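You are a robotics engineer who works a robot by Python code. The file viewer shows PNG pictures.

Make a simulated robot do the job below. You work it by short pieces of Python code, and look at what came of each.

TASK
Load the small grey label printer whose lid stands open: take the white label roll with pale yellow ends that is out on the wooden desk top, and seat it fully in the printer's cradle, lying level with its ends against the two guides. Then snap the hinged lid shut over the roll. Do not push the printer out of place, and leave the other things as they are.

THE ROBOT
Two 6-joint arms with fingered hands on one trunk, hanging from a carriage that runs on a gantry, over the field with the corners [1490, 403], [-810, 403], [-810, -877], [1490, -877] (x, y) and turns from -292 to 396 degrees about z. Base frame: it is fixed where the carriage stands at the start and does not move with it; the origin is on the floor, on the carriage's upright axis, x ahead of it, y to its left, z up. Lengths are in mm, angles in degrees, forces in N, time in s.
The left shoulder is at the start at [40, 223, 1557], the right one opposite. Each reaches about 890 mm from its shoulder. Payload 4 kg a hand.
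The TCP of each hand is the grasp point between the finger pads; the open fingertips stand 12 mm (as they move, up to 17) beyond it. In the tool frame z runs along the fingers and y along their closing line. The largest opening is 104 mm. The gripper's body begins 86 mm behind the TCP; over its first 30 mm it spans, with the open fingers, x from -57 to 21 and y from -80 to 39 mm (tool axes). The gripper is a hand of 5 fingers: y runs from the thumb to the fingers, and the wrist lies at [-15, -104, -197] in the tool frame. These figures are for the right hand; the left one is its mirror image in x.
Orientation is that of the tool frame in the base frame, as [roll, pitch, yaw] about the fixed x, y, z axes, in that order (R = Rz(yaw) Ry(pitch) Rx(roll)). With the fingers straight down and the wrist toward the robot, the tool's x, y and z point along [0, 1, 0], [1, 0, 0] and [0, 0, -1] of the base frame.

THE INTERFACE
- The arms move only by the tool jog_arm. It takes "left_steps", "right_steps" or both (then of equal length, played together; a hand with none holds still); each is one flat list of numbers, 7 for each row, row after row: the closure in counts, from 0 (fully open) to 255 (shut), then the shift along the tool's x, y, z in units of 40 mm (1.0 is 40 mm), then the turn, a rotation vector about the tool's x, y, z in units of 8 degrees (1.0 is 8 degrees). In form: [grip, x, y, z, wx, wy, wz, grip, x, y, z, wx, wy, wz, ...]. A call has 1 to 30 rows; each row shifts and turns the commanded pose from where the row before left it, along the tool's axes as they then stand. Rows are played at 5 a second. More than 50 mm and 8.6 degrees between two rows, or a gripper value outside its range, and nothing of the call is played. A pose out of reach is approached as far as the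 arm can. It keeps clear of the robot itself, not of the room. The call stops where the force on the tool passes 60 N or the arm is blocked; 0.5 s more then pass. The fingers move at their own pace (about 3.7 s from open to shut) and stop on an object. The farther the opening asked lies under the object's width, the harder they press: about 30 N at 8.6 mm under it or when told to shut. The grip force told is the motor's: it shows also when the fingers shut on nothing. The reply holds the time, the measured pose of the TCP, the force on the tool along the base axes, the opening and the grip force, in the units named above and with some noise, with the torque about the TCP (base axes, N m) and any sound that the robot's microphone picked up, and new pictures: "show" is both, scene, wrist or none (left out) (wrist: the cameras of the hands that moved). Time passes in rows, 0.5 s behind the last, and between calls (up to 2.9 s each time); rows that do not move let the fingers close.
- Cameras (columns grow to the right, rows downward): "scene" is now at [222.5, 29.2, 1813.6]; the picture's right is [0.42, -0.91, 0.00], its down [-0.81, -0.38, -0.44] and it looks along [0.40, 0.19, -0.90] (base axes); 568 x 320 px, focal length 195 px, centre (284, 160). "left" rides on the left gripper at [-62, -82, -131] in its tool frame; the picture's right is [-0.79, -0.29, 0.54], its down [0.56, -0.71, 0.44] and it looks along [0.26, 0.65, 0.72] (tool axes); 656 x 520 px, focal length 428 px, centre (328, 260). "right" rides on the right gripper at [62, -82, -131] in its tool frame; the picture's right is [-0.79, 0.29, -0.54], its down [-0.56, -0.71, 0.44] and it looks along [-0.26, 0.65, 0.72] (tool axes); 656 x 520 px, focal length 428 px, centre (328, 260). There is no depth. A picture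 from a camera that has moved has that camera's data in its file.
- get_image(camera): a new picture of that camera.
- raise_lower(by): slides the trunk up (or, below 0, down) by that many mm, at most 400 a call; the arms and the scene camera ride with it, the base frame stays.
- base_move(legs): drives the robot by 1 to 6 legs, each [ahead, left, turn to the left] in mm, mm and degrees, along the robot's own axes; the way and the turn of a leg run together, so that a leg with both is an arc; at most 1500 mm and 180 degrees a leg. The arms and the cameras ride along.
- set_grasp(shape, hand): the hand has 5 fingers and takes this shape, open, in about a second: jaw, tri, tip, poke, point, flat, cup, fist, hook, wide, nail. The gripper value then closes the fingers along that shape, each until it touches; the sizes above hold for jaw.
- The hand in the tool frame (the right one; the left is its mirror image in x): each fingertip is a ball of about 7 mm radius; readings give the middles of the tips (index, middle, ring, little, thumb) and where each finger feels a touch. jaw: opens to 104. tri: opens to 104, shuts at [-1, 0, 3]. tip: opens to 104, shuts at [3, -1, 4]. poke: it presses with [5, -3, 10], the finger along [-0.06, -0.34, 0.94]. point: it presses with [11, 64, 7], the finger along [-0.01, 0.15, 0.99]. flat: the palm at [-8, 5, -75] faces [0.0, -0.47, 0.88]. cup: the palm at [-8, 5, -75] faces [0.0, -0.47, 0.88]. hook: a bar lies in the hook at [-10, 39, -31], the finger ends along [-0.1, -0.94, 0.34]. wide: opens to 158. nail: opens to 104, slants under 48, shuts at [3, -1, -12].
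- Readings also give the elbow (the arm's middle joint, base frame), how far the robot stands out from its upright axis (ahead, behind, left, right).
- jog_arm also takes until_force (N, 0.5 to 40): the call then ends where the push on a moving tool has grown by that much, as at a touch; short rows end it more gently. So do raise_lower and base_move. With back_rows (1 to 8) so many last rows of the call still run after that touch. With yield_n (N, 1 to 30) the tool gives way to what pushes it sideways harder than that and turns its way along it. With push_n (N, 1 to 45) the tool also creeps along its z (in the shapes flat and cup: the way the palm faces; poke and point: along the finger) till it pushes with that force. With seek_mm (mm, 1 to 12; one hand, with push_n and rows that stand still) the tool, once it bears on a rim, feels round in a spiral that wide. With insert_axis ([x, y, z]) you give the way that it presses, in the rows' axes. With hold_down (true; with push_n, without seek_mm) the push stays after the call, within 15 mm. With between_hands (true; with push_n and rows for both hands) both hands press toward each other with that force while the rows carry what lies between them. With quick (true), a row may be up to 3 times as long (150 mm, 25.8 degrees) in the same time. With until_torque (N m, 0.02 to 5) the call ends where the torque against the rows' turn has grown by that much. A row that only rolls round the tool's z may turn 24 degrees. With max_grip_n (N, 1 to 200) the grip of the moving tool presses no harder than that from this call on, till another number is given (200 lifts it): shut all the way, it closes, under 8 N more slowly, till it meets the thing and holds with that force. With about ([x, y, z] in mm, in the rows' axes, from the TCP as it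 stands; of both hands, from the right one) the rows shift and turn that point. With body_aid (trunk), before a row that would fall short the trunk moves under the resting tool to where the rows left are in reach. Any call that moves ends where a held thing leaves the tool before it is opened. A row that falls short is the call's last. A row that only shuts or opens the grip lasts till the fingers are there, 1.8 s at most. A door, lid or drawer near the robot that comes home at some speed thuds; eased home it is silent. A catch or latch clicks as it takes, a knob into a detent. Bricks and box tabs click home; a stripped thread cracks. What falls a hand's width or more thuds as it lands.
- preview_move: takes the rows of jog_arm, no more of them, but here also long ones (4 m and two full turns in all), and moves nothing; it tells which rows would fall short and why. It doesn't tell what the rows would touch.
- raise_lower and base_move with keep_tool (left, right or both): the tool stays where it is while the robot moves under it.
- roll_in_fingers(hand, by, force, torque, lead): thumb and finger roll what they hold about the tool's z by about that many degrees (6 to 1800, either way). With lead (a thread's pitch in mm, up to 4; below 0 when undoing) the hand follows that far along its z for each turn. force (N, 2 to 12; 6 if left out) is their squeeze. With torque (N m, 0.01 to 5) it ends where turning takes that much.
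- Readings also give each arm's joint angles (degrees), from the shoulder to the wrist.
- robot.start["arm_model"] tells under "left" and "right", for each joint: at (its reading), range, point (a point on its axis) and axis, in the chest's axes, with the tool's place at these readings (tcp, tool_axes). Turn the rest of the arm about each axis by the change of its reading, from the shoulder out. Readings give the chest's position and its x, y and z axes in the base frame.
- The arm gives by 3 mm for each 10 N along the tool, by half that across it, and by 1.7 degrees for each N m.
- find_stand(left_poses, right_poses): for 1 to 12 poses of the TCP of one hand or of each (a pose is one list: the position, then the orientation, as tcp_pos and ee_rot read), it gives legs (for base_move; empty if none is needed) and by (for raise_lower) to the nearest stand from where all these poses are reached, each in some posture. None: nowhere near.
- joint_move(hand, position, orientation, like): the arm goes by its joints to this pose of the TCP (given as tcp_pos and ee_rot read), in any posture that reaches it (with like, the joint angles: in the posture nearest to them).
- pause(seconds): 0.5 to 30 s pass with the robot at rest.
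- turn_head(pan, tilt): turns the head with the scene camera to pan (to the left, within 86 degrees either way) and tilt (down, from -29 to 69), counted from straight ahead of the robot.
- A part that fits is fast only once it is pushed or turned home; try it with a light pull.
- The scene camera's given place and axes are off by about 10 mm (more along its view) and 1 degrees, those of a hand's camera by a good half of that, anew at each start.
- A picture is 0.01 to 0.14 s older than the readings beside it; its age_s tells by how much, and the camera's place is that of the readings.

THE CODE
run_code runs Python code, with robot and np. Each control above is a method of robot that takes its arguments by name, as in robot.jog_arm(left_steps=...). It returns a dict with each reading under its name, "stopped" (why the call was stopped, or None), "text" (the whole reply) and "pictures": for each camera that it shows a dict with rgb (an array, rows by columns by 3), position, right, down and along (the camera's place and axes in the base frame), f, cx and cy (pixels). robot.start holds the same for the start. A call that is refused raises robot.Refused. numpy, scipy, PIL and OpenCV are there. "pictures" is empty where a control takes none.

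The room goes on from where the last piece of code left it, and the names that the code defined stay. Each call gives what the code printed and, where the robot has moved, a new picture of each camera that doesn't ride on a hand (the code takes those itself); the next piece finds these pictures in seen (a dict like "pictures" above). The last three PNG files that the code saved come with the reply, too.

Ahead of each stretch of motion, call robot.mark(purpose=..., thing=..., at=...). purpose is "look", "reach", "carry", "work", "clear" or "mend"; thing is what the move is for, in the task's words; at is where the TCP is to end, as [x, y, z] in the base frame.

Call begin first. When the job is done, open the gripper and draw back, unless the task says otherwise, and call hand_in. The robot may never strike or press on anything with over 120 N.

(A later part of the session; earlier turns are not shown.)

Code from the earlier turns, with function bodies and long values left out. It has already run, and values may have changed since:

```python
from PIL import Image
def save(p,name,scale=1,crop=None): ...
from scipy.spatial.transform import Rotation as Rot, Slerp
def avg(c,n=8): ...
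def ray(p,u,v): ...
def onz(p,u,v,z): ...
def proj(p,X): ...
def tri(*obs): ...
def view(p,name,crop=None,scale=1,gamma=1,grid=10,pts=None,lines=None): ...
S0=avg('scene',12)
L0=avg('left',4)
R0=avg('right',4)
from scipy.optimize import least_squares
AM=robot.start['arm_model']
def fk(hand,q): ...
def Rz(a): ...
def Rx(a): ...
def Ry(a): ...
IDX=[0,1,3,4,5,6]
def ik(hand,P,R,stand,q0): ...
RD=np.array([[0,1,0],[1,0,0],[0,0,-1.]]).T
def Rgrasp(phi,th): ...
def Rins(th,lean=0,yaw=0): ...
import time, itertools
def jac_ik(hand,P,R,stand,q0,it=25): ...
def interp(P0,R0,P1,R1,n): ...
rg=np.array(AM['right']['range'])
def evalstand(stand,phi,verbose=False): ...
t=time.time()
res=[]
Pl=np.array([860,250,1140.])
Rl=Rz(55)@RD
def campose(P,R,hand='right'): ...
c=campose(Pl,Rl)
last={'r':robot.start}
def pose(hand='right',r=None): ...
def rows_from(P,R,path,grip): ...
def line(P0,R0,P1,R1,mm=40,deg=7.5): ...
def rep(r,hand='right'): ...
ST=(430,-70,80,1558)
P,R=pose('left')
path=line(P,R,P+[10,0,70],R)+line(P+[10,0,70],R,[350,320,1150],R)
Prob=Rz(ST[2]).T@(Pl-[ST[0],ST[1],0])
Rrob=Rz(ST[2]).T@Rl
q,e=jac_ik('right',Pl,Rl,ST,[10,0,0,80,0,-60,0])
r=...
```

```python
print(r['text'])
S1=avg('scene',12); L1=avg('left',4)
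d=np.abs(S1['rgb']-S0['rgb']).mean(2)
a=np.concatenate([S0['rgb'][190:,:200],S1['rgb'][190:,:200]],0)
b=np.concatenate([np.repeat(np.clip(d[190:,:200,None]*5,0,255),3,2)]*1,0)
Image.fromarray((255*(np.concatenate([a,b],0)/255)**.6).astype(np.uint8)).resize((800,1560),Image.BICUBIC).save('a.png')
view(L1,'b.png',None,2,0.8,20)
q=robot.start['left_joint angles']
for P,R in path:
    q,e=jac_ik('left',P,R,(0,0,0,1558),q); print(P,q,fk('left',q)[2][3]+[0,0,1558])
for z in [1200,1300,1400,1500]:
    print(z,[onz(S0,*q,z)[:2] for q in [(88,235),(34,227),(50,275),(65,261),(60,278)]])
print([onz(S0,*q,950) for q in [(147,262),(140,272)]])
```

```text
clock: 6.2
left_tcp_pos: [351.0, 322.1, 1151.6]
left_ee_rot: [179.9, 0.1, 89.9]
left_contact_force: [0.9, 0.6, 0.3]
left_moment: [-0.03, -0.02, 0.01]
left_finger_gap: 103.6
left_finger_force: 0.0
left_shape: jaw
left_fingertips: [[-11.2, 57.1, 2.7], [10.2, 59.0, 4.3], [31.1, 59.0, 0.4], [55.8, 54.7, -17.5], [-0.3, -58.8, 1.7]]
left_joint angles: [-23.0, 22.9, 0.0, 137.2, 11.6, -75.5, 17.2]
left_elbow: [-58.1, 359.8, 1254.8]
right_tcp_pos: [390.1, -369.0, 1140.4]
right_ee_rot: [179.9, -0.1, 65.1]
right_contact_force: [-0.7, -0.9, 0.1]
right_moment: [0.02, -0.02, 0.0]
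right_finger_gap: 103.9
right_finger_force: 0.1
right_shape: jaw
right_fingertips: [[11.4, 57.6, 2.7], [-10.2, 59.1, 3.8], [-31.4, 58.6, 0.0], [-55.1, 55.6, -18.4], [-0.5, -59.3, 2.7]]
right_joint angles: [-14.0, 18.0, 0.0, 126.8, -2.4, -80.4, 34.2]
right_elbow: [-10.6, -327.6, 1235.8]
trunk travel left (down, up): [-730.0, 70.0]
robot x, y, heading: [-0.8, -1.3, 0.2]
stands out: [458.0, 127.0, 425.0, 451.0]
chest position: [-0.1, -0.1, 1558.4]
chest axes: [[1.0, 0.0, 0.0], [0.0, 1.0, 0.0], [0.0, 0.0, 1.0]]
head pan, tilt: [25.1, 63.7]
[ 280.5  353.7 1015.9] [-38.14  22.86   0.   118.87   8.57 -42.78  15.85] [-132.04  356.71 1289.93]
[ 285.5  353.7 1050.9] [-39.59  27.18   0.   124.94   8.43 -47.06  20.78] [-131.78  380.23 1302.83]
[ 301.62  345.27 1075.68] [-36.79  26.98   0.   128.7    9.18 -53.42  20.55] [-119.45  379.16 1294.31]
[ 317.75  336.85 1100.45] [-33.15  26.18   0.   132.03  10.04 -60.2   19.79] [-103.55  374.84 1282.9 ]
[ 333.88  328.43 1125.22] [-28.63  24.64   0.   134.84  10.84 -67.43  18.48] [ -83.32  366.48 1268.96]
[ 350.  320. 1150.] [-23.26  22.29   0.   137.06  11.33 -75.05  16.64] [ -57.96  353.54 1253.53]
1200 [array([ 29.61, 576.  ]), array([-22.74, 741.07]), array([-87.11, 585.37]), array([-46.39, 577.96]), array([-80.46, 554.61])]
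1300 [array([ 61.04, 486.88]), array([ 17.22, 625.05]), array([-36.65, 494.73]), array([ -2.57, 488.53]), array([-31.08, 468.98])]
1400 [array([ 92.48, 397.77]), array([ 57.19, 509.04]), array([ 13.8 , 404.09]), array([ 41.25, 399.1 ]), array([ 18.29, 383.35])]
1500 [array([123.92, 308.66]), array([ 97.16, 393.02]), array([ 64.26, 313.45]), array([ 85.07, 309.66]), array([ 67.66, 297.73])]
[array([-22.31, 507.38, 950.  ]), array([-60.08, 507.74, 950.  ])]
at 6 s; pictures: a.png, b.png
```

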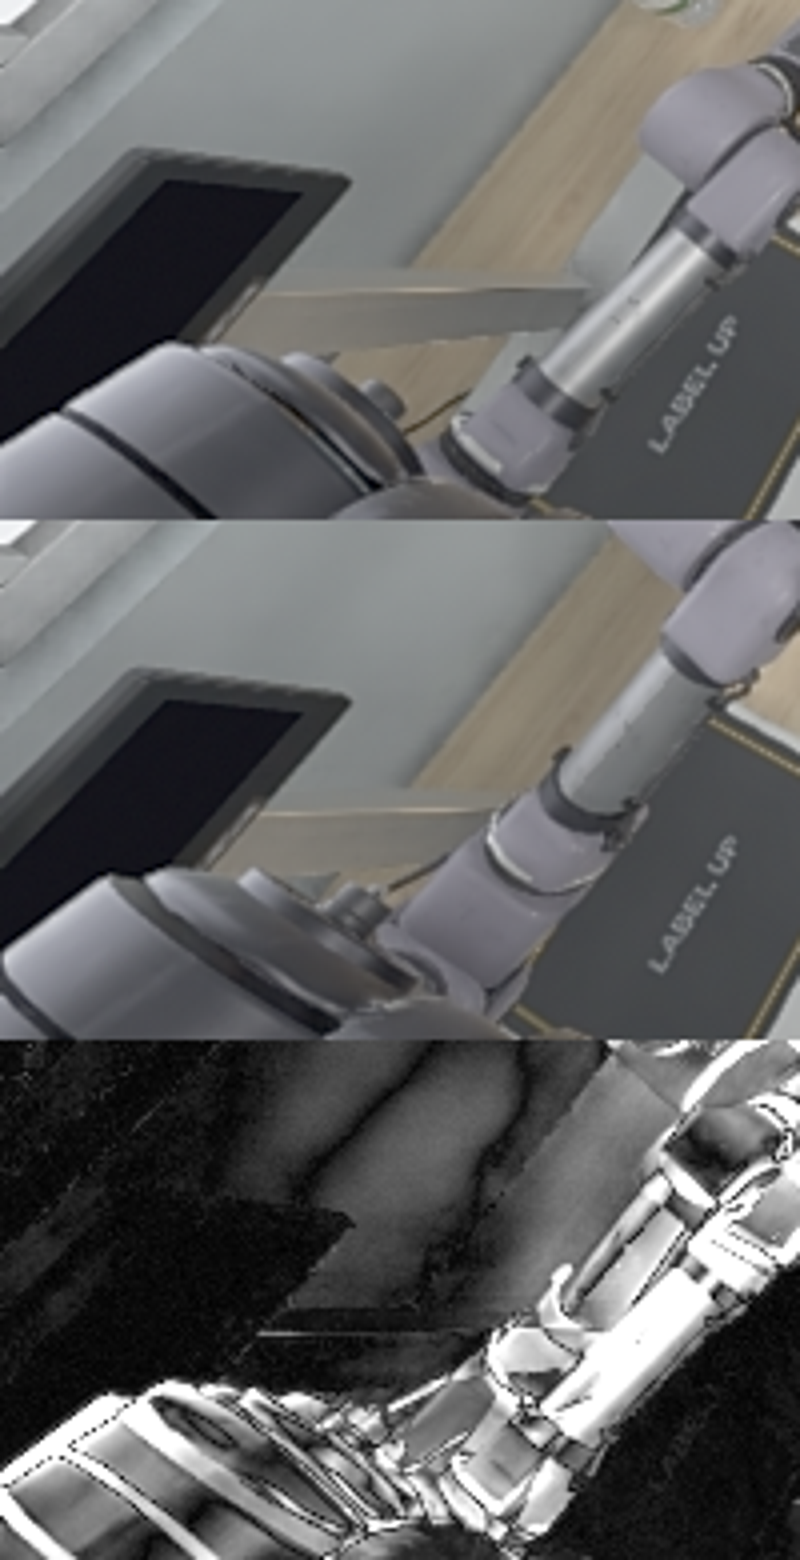

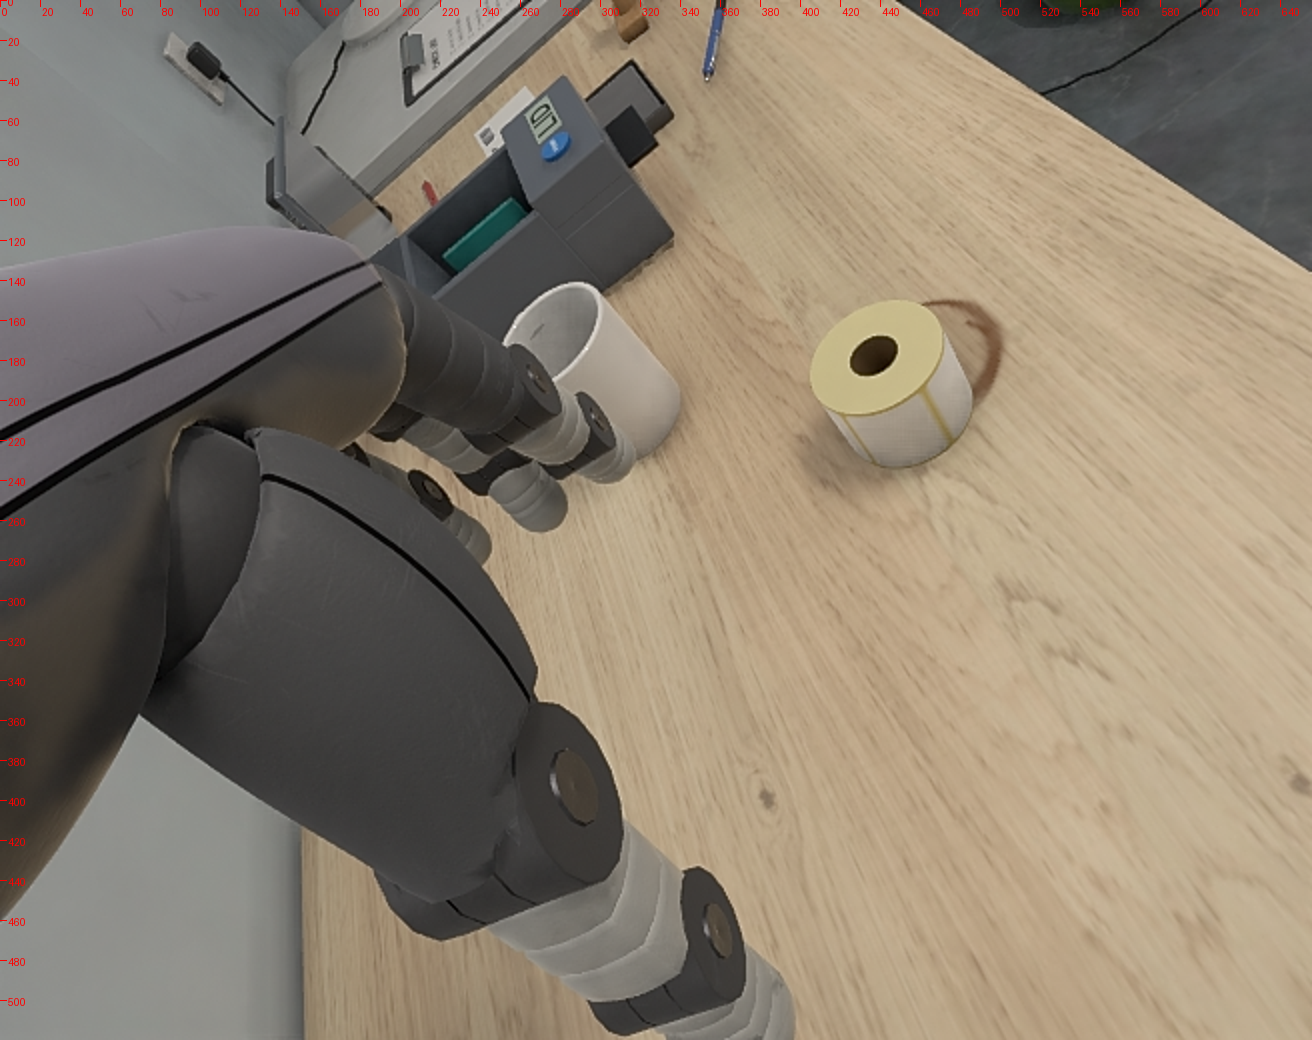

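```python
th=np.radians(ST[2]); V=np.array([[np.sin(th),-(1-np.cos(th))],[1-np.cos(th),np.sin(th)]])/th
al=np.linalg.solve(V,ST[:2]); print(al)
robot.mark(purpose='reach',thing='label roll',at=Pl.tolist())
r=robot.base_move(legs=[[float(al[0]),float(al[1]),ST[2]]]); rep(r)
print([l for l in r['text'].split('\n') if 'left' in l])
S2=avg('scene',12); R2=avg('right',8); L2=avg('left',4)
view(R2,'b.png',None,2,0.7,20)
```

```text
[ 308.89 -358.44]
clock: 10.3
right_tcp_pos: [854.1, 269.9, 1140.4]
right_ee_rot: [-179.9, 0.0, 146.9]
right_contact_force: [0.0, -0.9, -0.3]
right_moment: [0.01, 0.01, 0.0]
right_finger_gap: 103.9
right_finger_force: 0.0
right_shape: jaw
right_fingertips: [[11.4, 57.6, 2.7], [-10.2, 59.1, 3.8], [-31.4, 58.6, 0.0], [-55.1, 55.6, -18.4], [-0.5, -59.3, 2.7]]
right_joint angles: [-13.7, 17.7, 0.0, 126.8, -2.6, -80.8, 33.9]
right_elbow: [758.3, -117.9, 1232.8]
robot x, y, heading: [434.6, -64.0, 81.9]
chest position: [436.2, -63.0, 1556.7]
head pan, tilt: [25.1, 63.7]
cut short: leg 1
['left_tcp_pos: [166.3, 328.5, 1152.6]', 'left_ee_rot: [180.0, -0.1, 171.8]', 'left_contact_force: [-0.1, 0.6, 0.2]', 'left_moment: [0.0, -0.01, -0.02]', 'left_finger_gap: 103.6', 'left_finger_force: 0.0', 'left_shape: jaw', 'left_fingertips: [[-11.2, 57.1, 2.7], [10.2, 59.0, 4.3], [31.1, 59.0, 0.4], [55.8, 54.7, -17.5], [-0.3, -58.8, 1.7]]', 'left_joint angles: [-23.1, 23.1, 0.0, 137.4, 11.6, -75.5, 17.4]', 'left_elbow: [71.2, -71.1, 1253.8]', 'trunk travel left (down, up): [-730.0, 70.0]']
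at 10 s; pictures: scene, b.png
```

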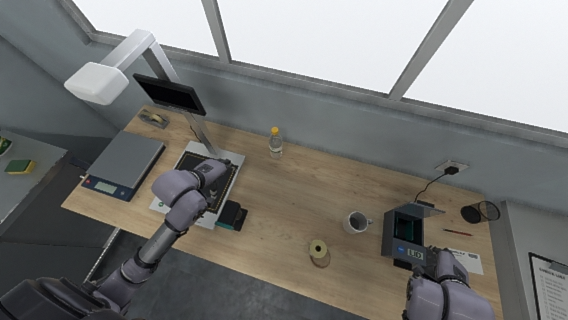

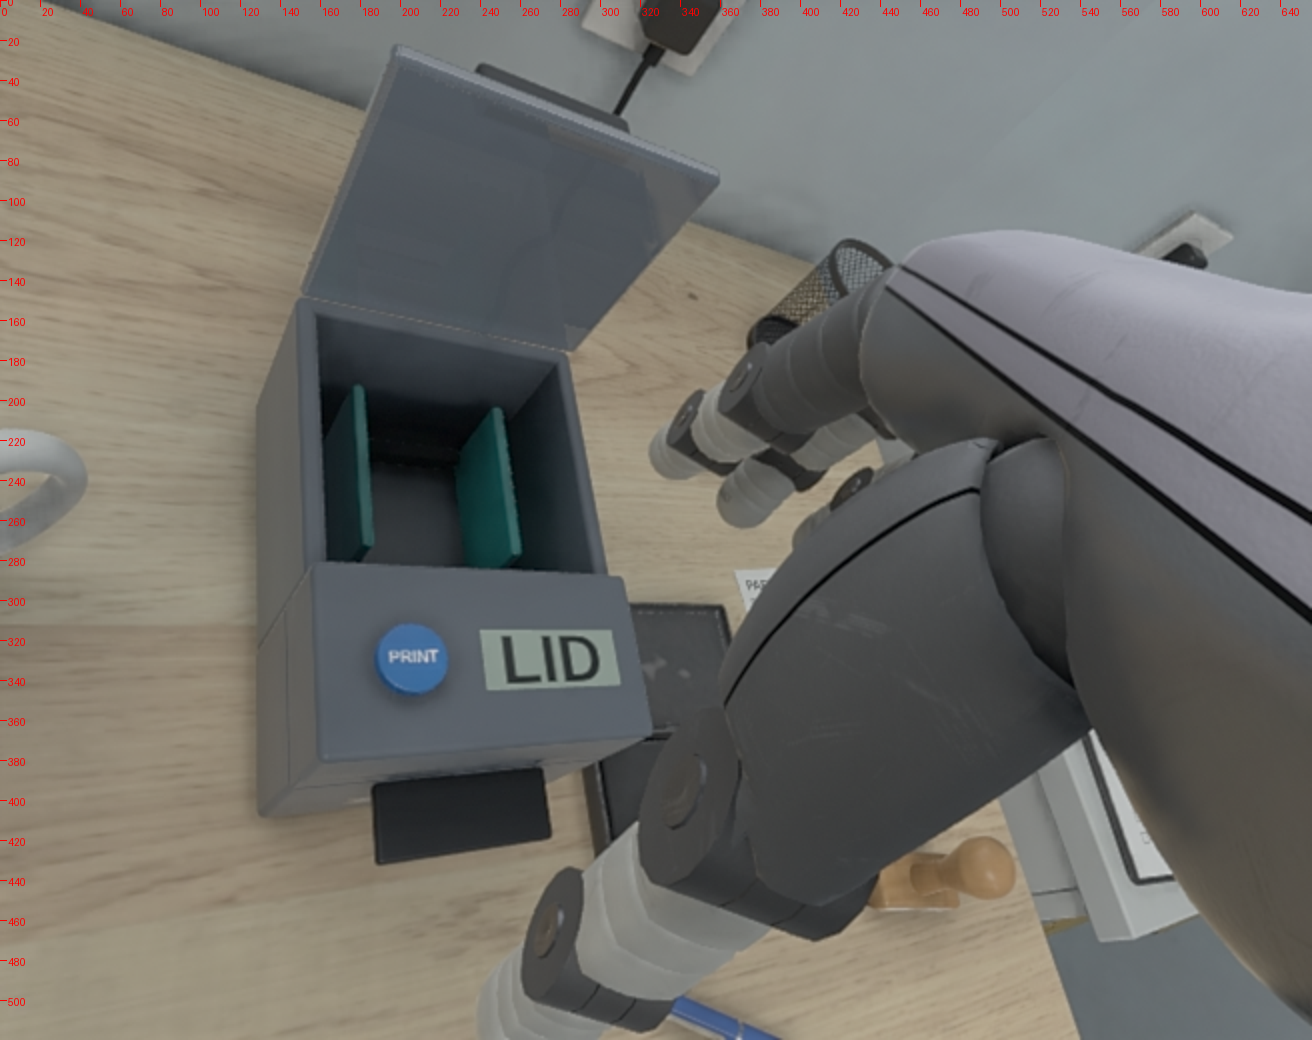

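```python
view(R2,'a.png',(115,135,335,305),6,0.55,10)
view(L1,'b.png',(120,25,350,165),6,0.7,10)
view(S2,'c.png',(300,190,460,280),8,0.7,10)
print(R2['position'],L1['position'],S2['position'])
```

```text
[ 759.2  235.2 1272.1] [ 269.3  259.5 1282.9] [ 437.8  160.3 1813.6]
at 10 s; pictures: a.png, b.png, c.png
```

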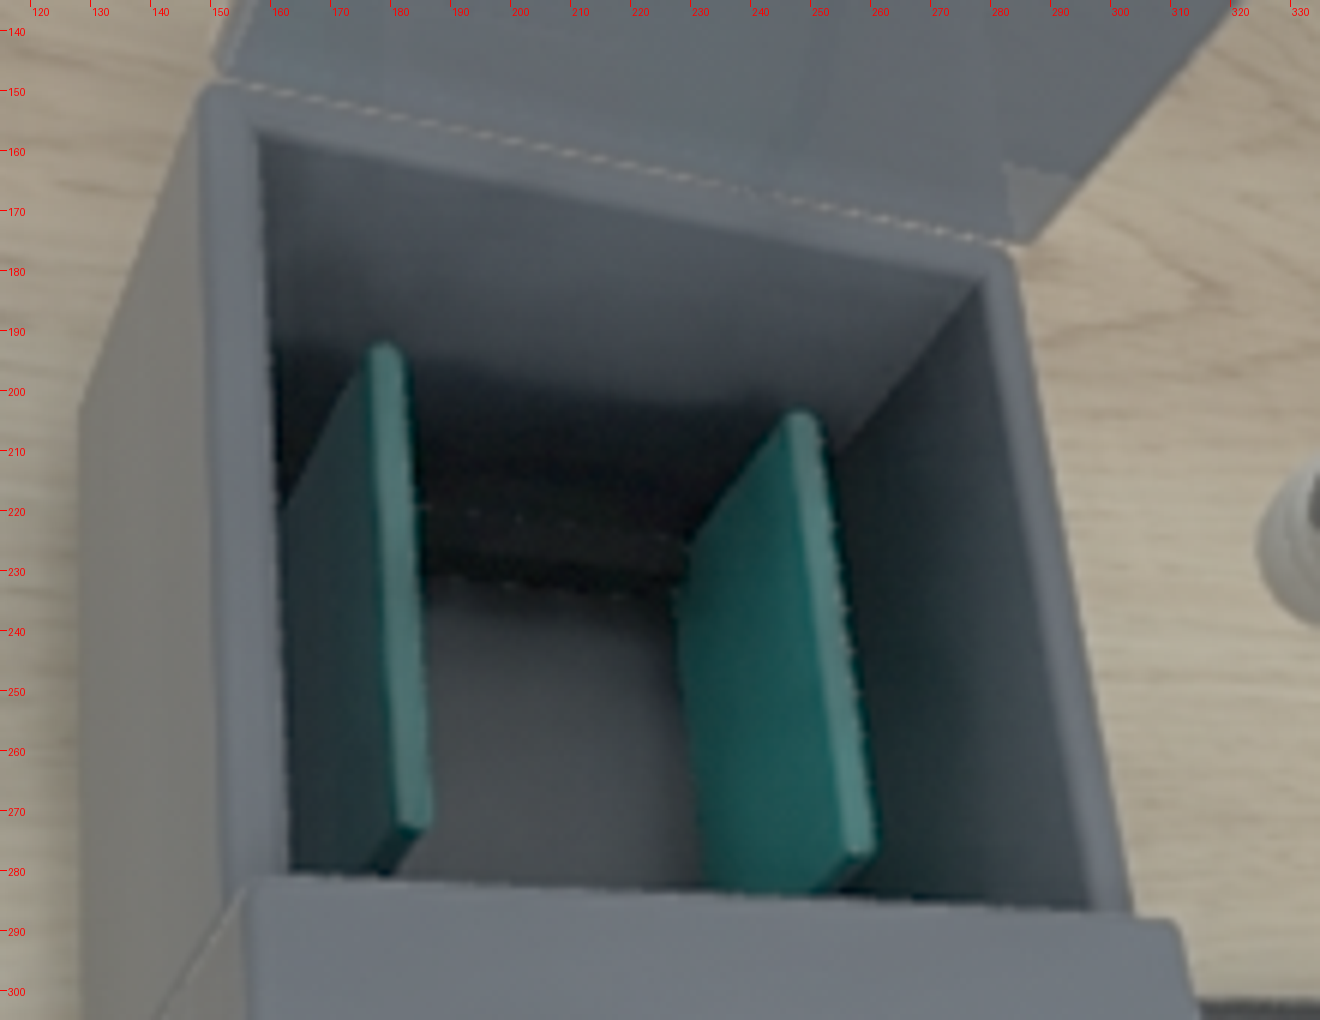

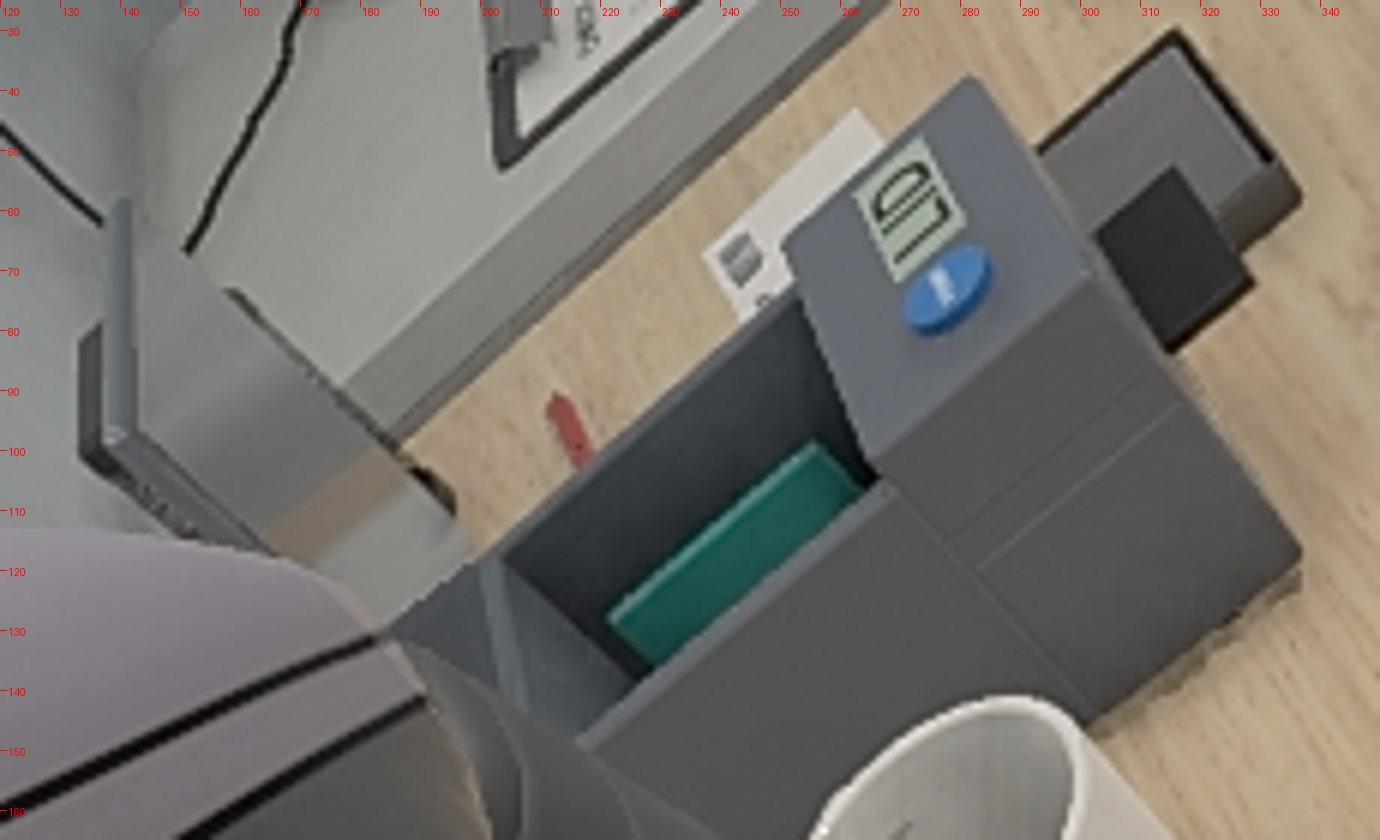

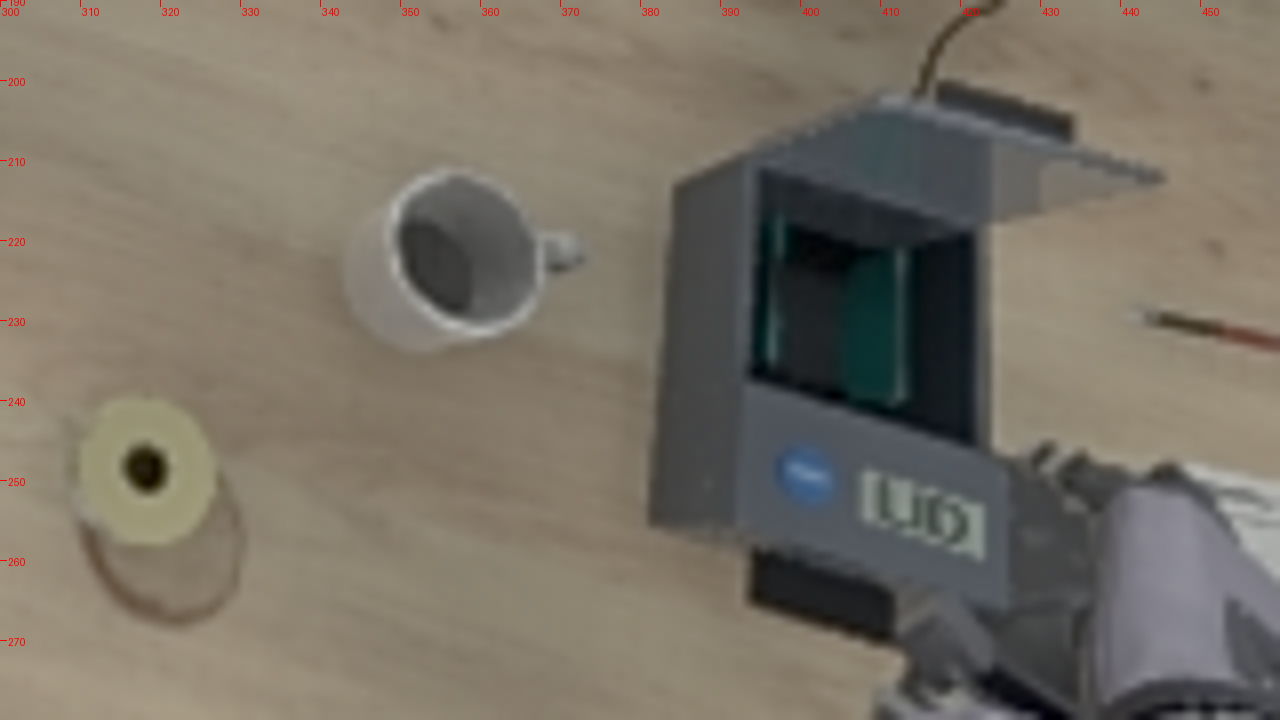

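```python
import cv2
IM={'S1':(S1,'s'),'S2':(S2,'s'),'L0':(L0,'l'),'L1':(L1,'l'),'R2':(R2,'r')}
par0=dict(X0=881,Y0=472,yaw=0,w=58,Lc=112,Lf=180,zr=994,zk=999,zb=913,t=6,gi=26,gt=4,gy0=25,gy1=95,zg=970,ly=10,lz=1105,dx0=0,dx1=50,dy0=135,dy1=155,bx=-25,by=145,bz=1002,rx=557,ry=237,rz=962,rr=33,zd=911)
def pw(p,x,y,z): return Rz(p['yaw'])@np.array([x,y,0.])+[p['X0'],p['Y0'],z]
PT={
'nbT':lambda p:pw(p,-p['w'],0,p['zr']),'fbT':lambda p:pw(p,p['w'],0,p['zr']),
'nbI':lambda p:pw(p,-p['w']+p['t'],-p['t'],p['zr']),'fbI':lambda p:pw(p,p['w']-p['t'],-p['t'],p['zr']),
'nbB':lambda p:pw(p,-p['w'],0,p['zb']),'nfB':lambda p:pw(p,-p['w'],-p['Lf'],p['zb']),'ncB':lambda p:pw(p,-p['w'],-p['Lc'],p['zb']),
'ncK':lambda p:pw(p,-p['w'],-p['Lc'],p['zk']),'fcK':lambda p:pw(p,p['w'],-p['Lc'],p['zk']),
'nfK':lambda p:pw(p,-p['w'],-p['Lf'],p['zk']),'ffK':lambda p:pw(p,p['w'],-p['Lf'],p['zk']),
'gnb':lambda p:pw(p,-p['gi']-p['gt']/2,-p['gy0'],p['zg']),'gnf':lambda p:pw(p,-p['gi']-p['gt']/2,-p['gy1'],p['zg']),
'gfb':lambda p:pw(p,p['gi']+p['gt']/2,-p['gy0'],p['zg']),'gff':lambda p:pw(p,p['gi']+p['gt']/2,-p['gy1'],p['zg']),
'ln':lambda p:pw(p,-p['w'],p['ly'],p['lz']),'lf':lambda p:pw(p,p['w'],p['ly'],p['lz']),
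'd00':lambda p:pw(p,p['dx0'],-p['dy0'],p['zk']+.3),'d10':lambda p:pw(p,p['dx1'],-p['dy0'],p['zk']+.3),'d01':lambda p:pw(p,p['dx0'],-p['dy1'],p['zk']+.3),'d11':lambda p:pw(p,p['dx1'],-p['dy1'],p['zk']+.3),
'btn':lambda p:pw(p,p['bx'],-p['by'],p['bz']),'roll':lambda p:np.array([p['rx'],p['ry'],p['rz']])}
def cr(x0,y0,s,d): return {k:(x0+u/s,y0+v/s) for k,(u,v) in d.items()}
OB={'R2':{**cr(115,135,6,dict(nbT=(207,79),fbT=(1016,250),nbI=(256,129),fbI=(983,279),ncK=(249,873),fcK=(1180,918),gnb=(386,341),gnf=(415,826),gfb=(801,409),gff=(861,853))),
          **cr(0,0,2,dict(nfK=(320,760),ffK=(654,735),nfB=(258,819),nbB=(256,407),ncB=(258,650),ln=(397,45),lf=(721,176),d00=(479,629),d10=(612,630),d01=(486,690),d11=(621,685),btn=(413,657)))},
 'L1':{**cr(120,25,6,dict(fbI=(503,556),ncK=(876,467),fcK=(780,240),nfK=(1092,268),ffK=(972,73),nfB=(1305,553),ncB=(1097,722),gfb=(606,618),gff=(816,441),ln=(116,438),lf=(118,198),d00=(897,283),d10=(853,188),d01=(967,222),d11=(921,133),btn=(946,286))),'roll':(436.9,177.8)},
 'L0':dict(nbT=(122.5,29),nbB=(174.5,76.5)),
 'S2':cr(300,190,8,dict(nbI=(759,167),nbB=(674,186),nfB=(648,524),btn=(806,474),roll=(146,468),d00=(864,469),d11=(985,559),d01=(862,521),d10=(984,506),lf=(1167,177),ln=(880,94),gff=(903,402),gfb=(902,250))),
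 'S1':dict(nbB=(258.5,115.7),nfB=(286.8,126.9),btn=(284.6,110.4),roll=(274.7,165.7),nbT=(257,106.3),fbT=(266.6,92))}
def yellow_edge(p,box):
    a=np.array(p['rgb'],float); s=(a[...,1]-a[...,2])-(a[...,0]-a[...,1])*1.5
    x0,y0,x1,y1=box; s=cv2.resize(s[y0:y1,x0:x1],None,fx=4,fy=4,interpolation=cv2.INTER_CUBIC)
    return s
view(L1,'a.png',(395,140,505,240),10,1,5)
for nm,pp in (('R',R2),):
    P,R=pose()
    print(proj(pp,P+np.array(last['r']['right_fingertips'])@R.T))
view(R2,'b.png',(310,180,430,290),8,1,10,pts=P+np.array(last['r']['right_fingertips'])@R.T)
```

```text
[[340.67 233.76]
 [375.19 258.52]
 [412.85 280.15]
 [476.3  296.84]
 [265.31 520.78]]
at 10 s; pictures: a.png, b.png
```

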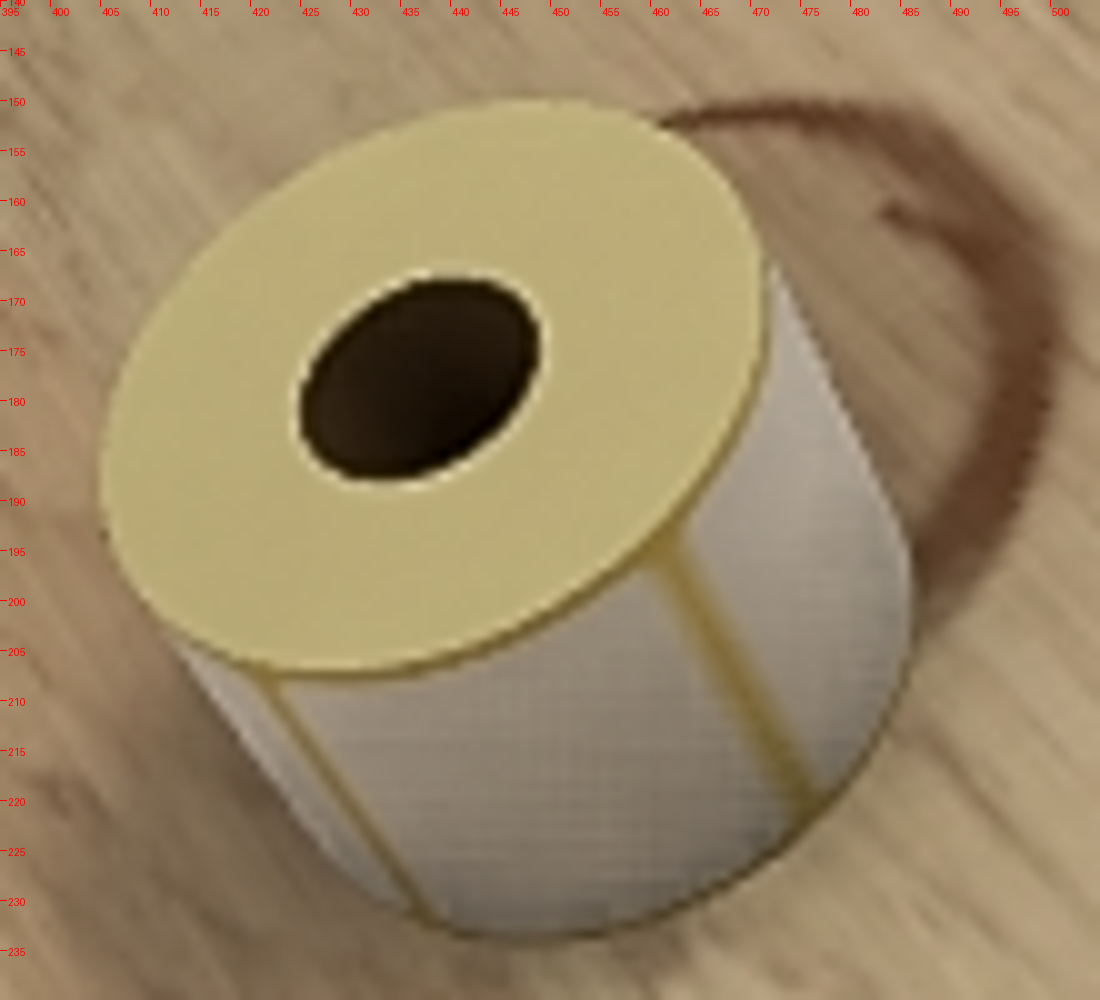

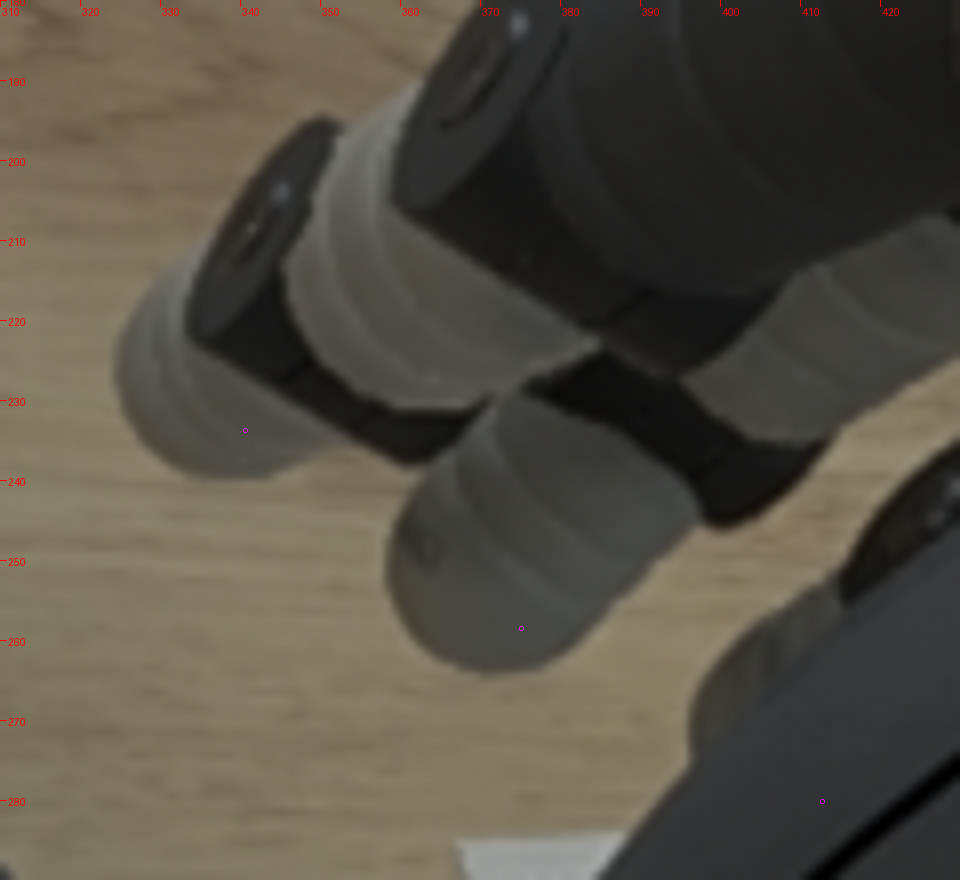

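```python
def corr(p,c):
    M=np.c_[p['right'],p['down'],p['along']]; M2=M@Rot.from_rotvec(np.radians(c[3:6])).as_matrix()
    q=dict(p); q['position']=p['position']+M@c[:3]; q['right'],q['down'],q['along']=M2.T; return q
PR,RR=pose('right',robot.start); PL,RL=pose('left',robot.start)
P2,Rr2=pose()
FT=[(R0,'r',PR+RR@[11.4,57.6,2.7],(338.3,226)),(R0,'r',PR+RR@[-10.2,59.1,3.8],(372,250.3)),(R2,'r',P2+Rr2@[11.4,57.6,2.7],(338.3,226)),(R2,'r',P2+Rr2@[-10.2,59.1,3.8],(372,250.3)),
    (L0,'l',PL+RL@[-11.2,57.1,2.7],(303.5,227.5)),(L0,'l',PL+RL@[10.2,59,4.3],(269.7,251.7))]
CIRC=[('L1','rz',[(395+u/10,140+v/10) for u,v in [(100,470),(140,315),(250,203),(400,120),(540,98),(660,125),(745,205),(768,300),(730,450),(560,600),(340,672),(180,630),(120,560)]]),
      ('L1','zd',[(395+u/10,140+v/10) for u,v in [(430,928),(530,943),(680,912),(810,820),(885,720),(915,610)]]),
      ('L0','zd',[(60+u/3,v/3) for u,v in [(912,179),(960,170),(1000,146),(1042,110),(1075,65)]])]
def bundle(verbose=True):
    keys=list(par0); ims=list(IM)
    def unpack(x):
        p=dict(zip(keys,x)); n=len(keys); C={k:x[n+6*i:n+6*i+6] for i,k in enumerate('slr')}; n+=18
        E={k:x[n+6*i:n+6*i+6] for i,k in enumerate(ims)}; return p,C,E
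    def f(x,show=False):
        p,C,E=unpack(x); res=[]; cam={k:corr(IM[k][0],C[IM[k][1]]+E[k]) for k in ims}
        W={k:fn(p) for k,fn in PT.items()}
        for k,o in OB.items():
            for n,uv in o.items():
                e=proj(cam[k],W[n])-uv; res+=list(e/(0.4 if (k[0]=='S' or n[0] in 'dr') else 0.8))
                if show and np.abs(e).max()>1.3: print(k,n,e)
        for im,c,X,uv in FT: res+=list((proj(corr(im,C[c]),X)-uv)/2)
        for k,z,l in CIRC:
            for uv in l: res.append((np.linalg.norm(onz(cam[k],*uv,p[z])[:2]-[p['rx'],p['ry']])-p['rr'])/0.6)
        for k in 'slr': res+=list(C[k]/(np.array([7,7,12,.7,.7,.7])*(1 if k=='s' else .55)))
        for k in ims: res+=list(E[k]/[.6,.6,.6,.08,.08,.08])
        res+=[(p[k]-par0[k])/(1 if k=='gt' else 100) for k in keys]
        return np.array(res)
    s=least_squares(f,np.r_[[par0[k] for k in keys],np.zeros(18+6*len(ims))],loss='soft_l1',f_scale=2,x_scale='jac',max_nfev=40)
    f(s.x,verbose); p,C,E=unpack(s.x); sd=np.sqrt(np.diag(np.linalg.inv(s.jac.T@s.jac)))
    print({k:f'{p[k]:.1f}±{sd[i]:.1f}' for i,k in enumerate(keys)}); print(C)
    return p,C,{k:corr(IM[k][0],C[IM[k][1]]+E[k]) for k in ims}
par,CC,CAM=bundle()
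```

```text
L1 ncK [-1.56 -1.8 ]
L1 ncB [ 0.43 -1.37]
{'X0': '894.0±2.5', 'Y0': '475.5±2.2', 'yaw': '-0.1±0.2', 'w': '61.4±0.4', 'Lc': '119.5±0.7', 'Lf': '185.9±0.9', 'zr': '985.6±2.8', 'zk': '996.3±2.8', 'zb': '902.6±3.1', 't': '6.6±0.4', 'gi': '30.0±0.6', 'gt': '4.0±1.0', 'gy0': '20.2±0.8', 'gy1': '96.7±0.8', 'zg': '962.3±3.0', 'ly': '-3.2±0.9', 'lz': '1107.9±2.5', 'dx0': '-5.2±0.4', 'dx1': '51.0±0.5', 'dy0': '143.6±0.8', 'dy1': '166.0±0.8', 'bx': '-31.9±0.9', 'by': '155.1±1.0', 'bz': '1000.6±3.0', 'rx': '567.3±2.0', 'ry': '234.0±1.2', 'rz': '951.4±2.2', 'rr': '34.3±0.2', 'zd': '898.0±2.3'}
{'s': array([ 2.76,  2.28, -2.13,  0.39,  0.18, -0.39]), 'l': array([ 4.76,  4.29, -0.54,  0.21,  0.38, -0.35]), 'r': array([ 2.99,  3.43,  2.56, -0.11, -0.12,  0.21])}
at 10 s; pictures: none, as the robot has not moved
```

```python
def onplane(p,u,v,X,n):
    o,d=ray(p,u,v); n=np.array(n,float); return o+d*((np.array(X)-o)@n)/(d@n)
for q in [(693,543),(678,585),(677,598),(685,720),(704,888)]:
    print(q,onplane(CAM['R2'],115+q[0]/6,135+q[1]/6,[par['X0']+par['gi'],0,0],[1,0,0]))
robot.mark(purpose='reach',thing='label roll',at=[575,233,935])
r=robot.set_grasp(shape='tri',hand='right'); rep(r)
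R3=avg('right',3); view(R3,'b.png',None,2,0.6,20)
L3=avg('left',2); view(L3,'a.png',None,1,0.8,50)
```

```text
(693, 543) [924.03 453.57 921.7 ]
(678, 585) [924.03 449.77 913.92]
(677, 598) [924.03 447.79 912.94]
(685, 720) [924.03 425.73 910.77]
(704, 888) [924.03 395.2  910.98]
clock: 11.2
right_tcp_pos: [854.4, 269.9, 1140.4]
right_ee_rot: [-179.9, 0.1, 146.9]
right_contact_force: [0.0, -0.9, 0.3]
right_moment: [-0.02, -0.03, -0.02]
right_finger_gap: 103.9
right_finger_force: 0.1
right_shape: tri
right_fingertips: [[11.4, 57.6, 2.7], [-10.2, 59.1, 3.8], [-26.1, -6.7, -50.2], [-41.9, -10.4, -56.7], [-0.5, -59.3, 2.7]]
right_joint angles: [-13.7, 17.7, 0.0, 126.8, -2.6, -80.8, 33.9]
right_elbow: [757.1, -118.9, 1231.5]
robot x, y, heading: [434.9, -63.9, 81.9]
chest position: [436.5, -62.9, 1556.8]
head pan, tilt: [25.1, 63.7]
at 11 s; pictures: scene, b.png, a.png
```

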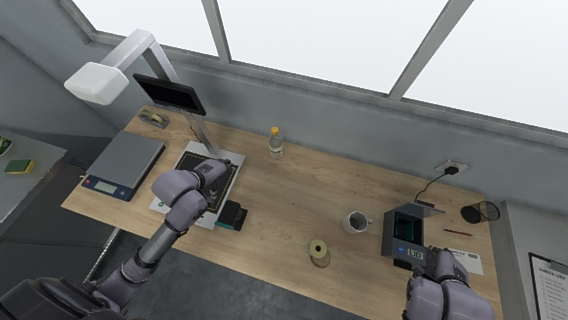

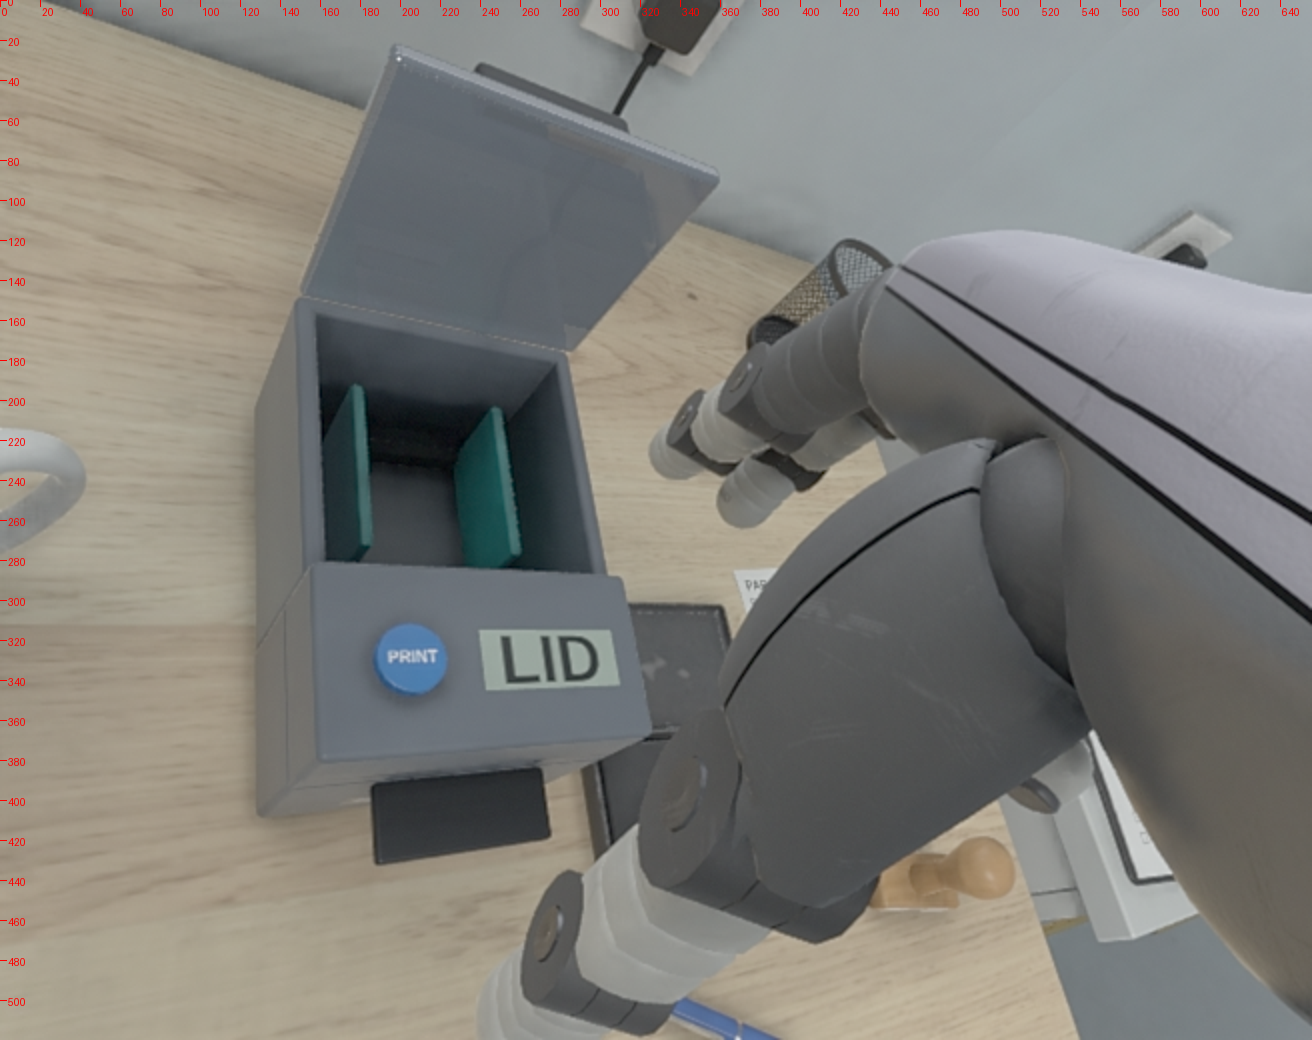

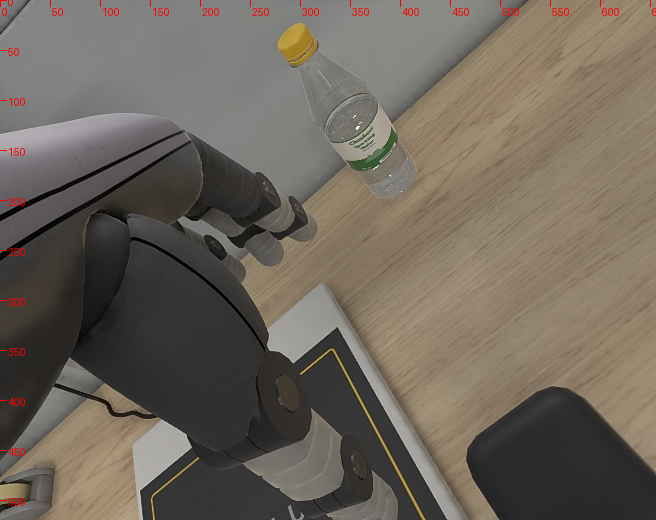

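```python
TH=30; PHI=165
RG=Rgrasp(PHI,TH); hd=Rz(PHI)@[1,0,0]
PG=np.array([par['rx'],par['ry'],937.5])-15*hd
Ppre=PG-65*RG[:,2]
P,R=pose()
def bez(pts,R0,R1,n):
    pts=np.array(pts,float); rv=Rot.from_matrix(R1@R0.T).as_rotvec(); out=[]
    for s in np.arange(1,n+1)/n:
        a=pts.copy()
        while len(a)>1: a=a[:-1]*(1-s)+a[1:]*s
        out.append((a[0],Rot.from_rotvec(rv*s).as_matrix()@R0))
    return out
path=bez([P,(P+Ppre)/2+[0,-20,0],Ppre],R,RG,11)
rows=rows_from(P,R,path,0)
pv=robot.preview_move(right_steps=rows); print(pv['text'])
```

```text
every row is in reach
right fingertips at the last pose, as now bent (base frame): [[643.0, 273.0, 978.0], [653.0, 272.0, 959.0], [689.0, 194.0, 972.0], [703.0, 187.0, 963.0], [619.0, 159.0, 969.0]]
at 11 s; pictures: scene
```

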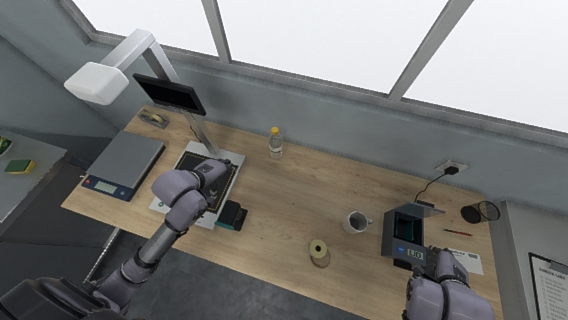

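```python
robot.mark(purpose='reach',thing='label roll',at=PG.tolist())
r=robot.jog_arm(right_steps=rows); rep(r); CMD=path[-1]
R4=avg('right',6); c4=corr(R4,CC['r'])
def circ(c,n,rad,k=60):
    n=np.array(n,float); n/=np.linalg.norm(n); a=np.cross(n,[.3,.5,.1]); a/=np.linalg.norm(a); b=np.cross(n,a); t=np.linspace(0,2*np.pi,k)
    return np.array(c)+rad*(np.outer(np.cos(t),a)+np.outer(np.sin(t),b))
view(c4,'a.png',None,2,0.8,20,lines=[circ([par['rx'],par['ry'],z],[0,0,1],par['rr']) for z in (par['rz'],par['zd'])]); print(Ppre)
```

```text
clock: 13.9
right_tcp_pos: [634.4, 215.4, 969.5]
right_ee_rot: [-179.5, -60.0, 164.5]
right_contact_force: [0.1, 0.1, -0.1]
right_moment: [0.01, 0.0, -0.01]
right_finger_gap: 103.9
right_finger_force: 0.0
right_shape: tri
right_fingertips: [[11.4, 57.6, 2.7], [-10.2, 59.1, 3.8], [-25.4, -6.8, -54.7], [-42.2, -9.9, -61.3], [0.4, -59.6, 1.8]]
right_joint angles: [-26.4, 14.4, 0.0, 96.8, 90.3, -37.4, -21.0]
right_elbow: [730.5, -186.9, 1243.4]
right joints allow a turn about the tool's z of: [150.0, -140.0]
robot x, y, heading: [434.8, -63.9, 81.9]
chest position: [436.4, -63.0, 1556.8]
head pan, tilt: [25.1, 63.7]
[636.19 215.56 970.  ]
at 14 s; pictures: scene, a.png
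```

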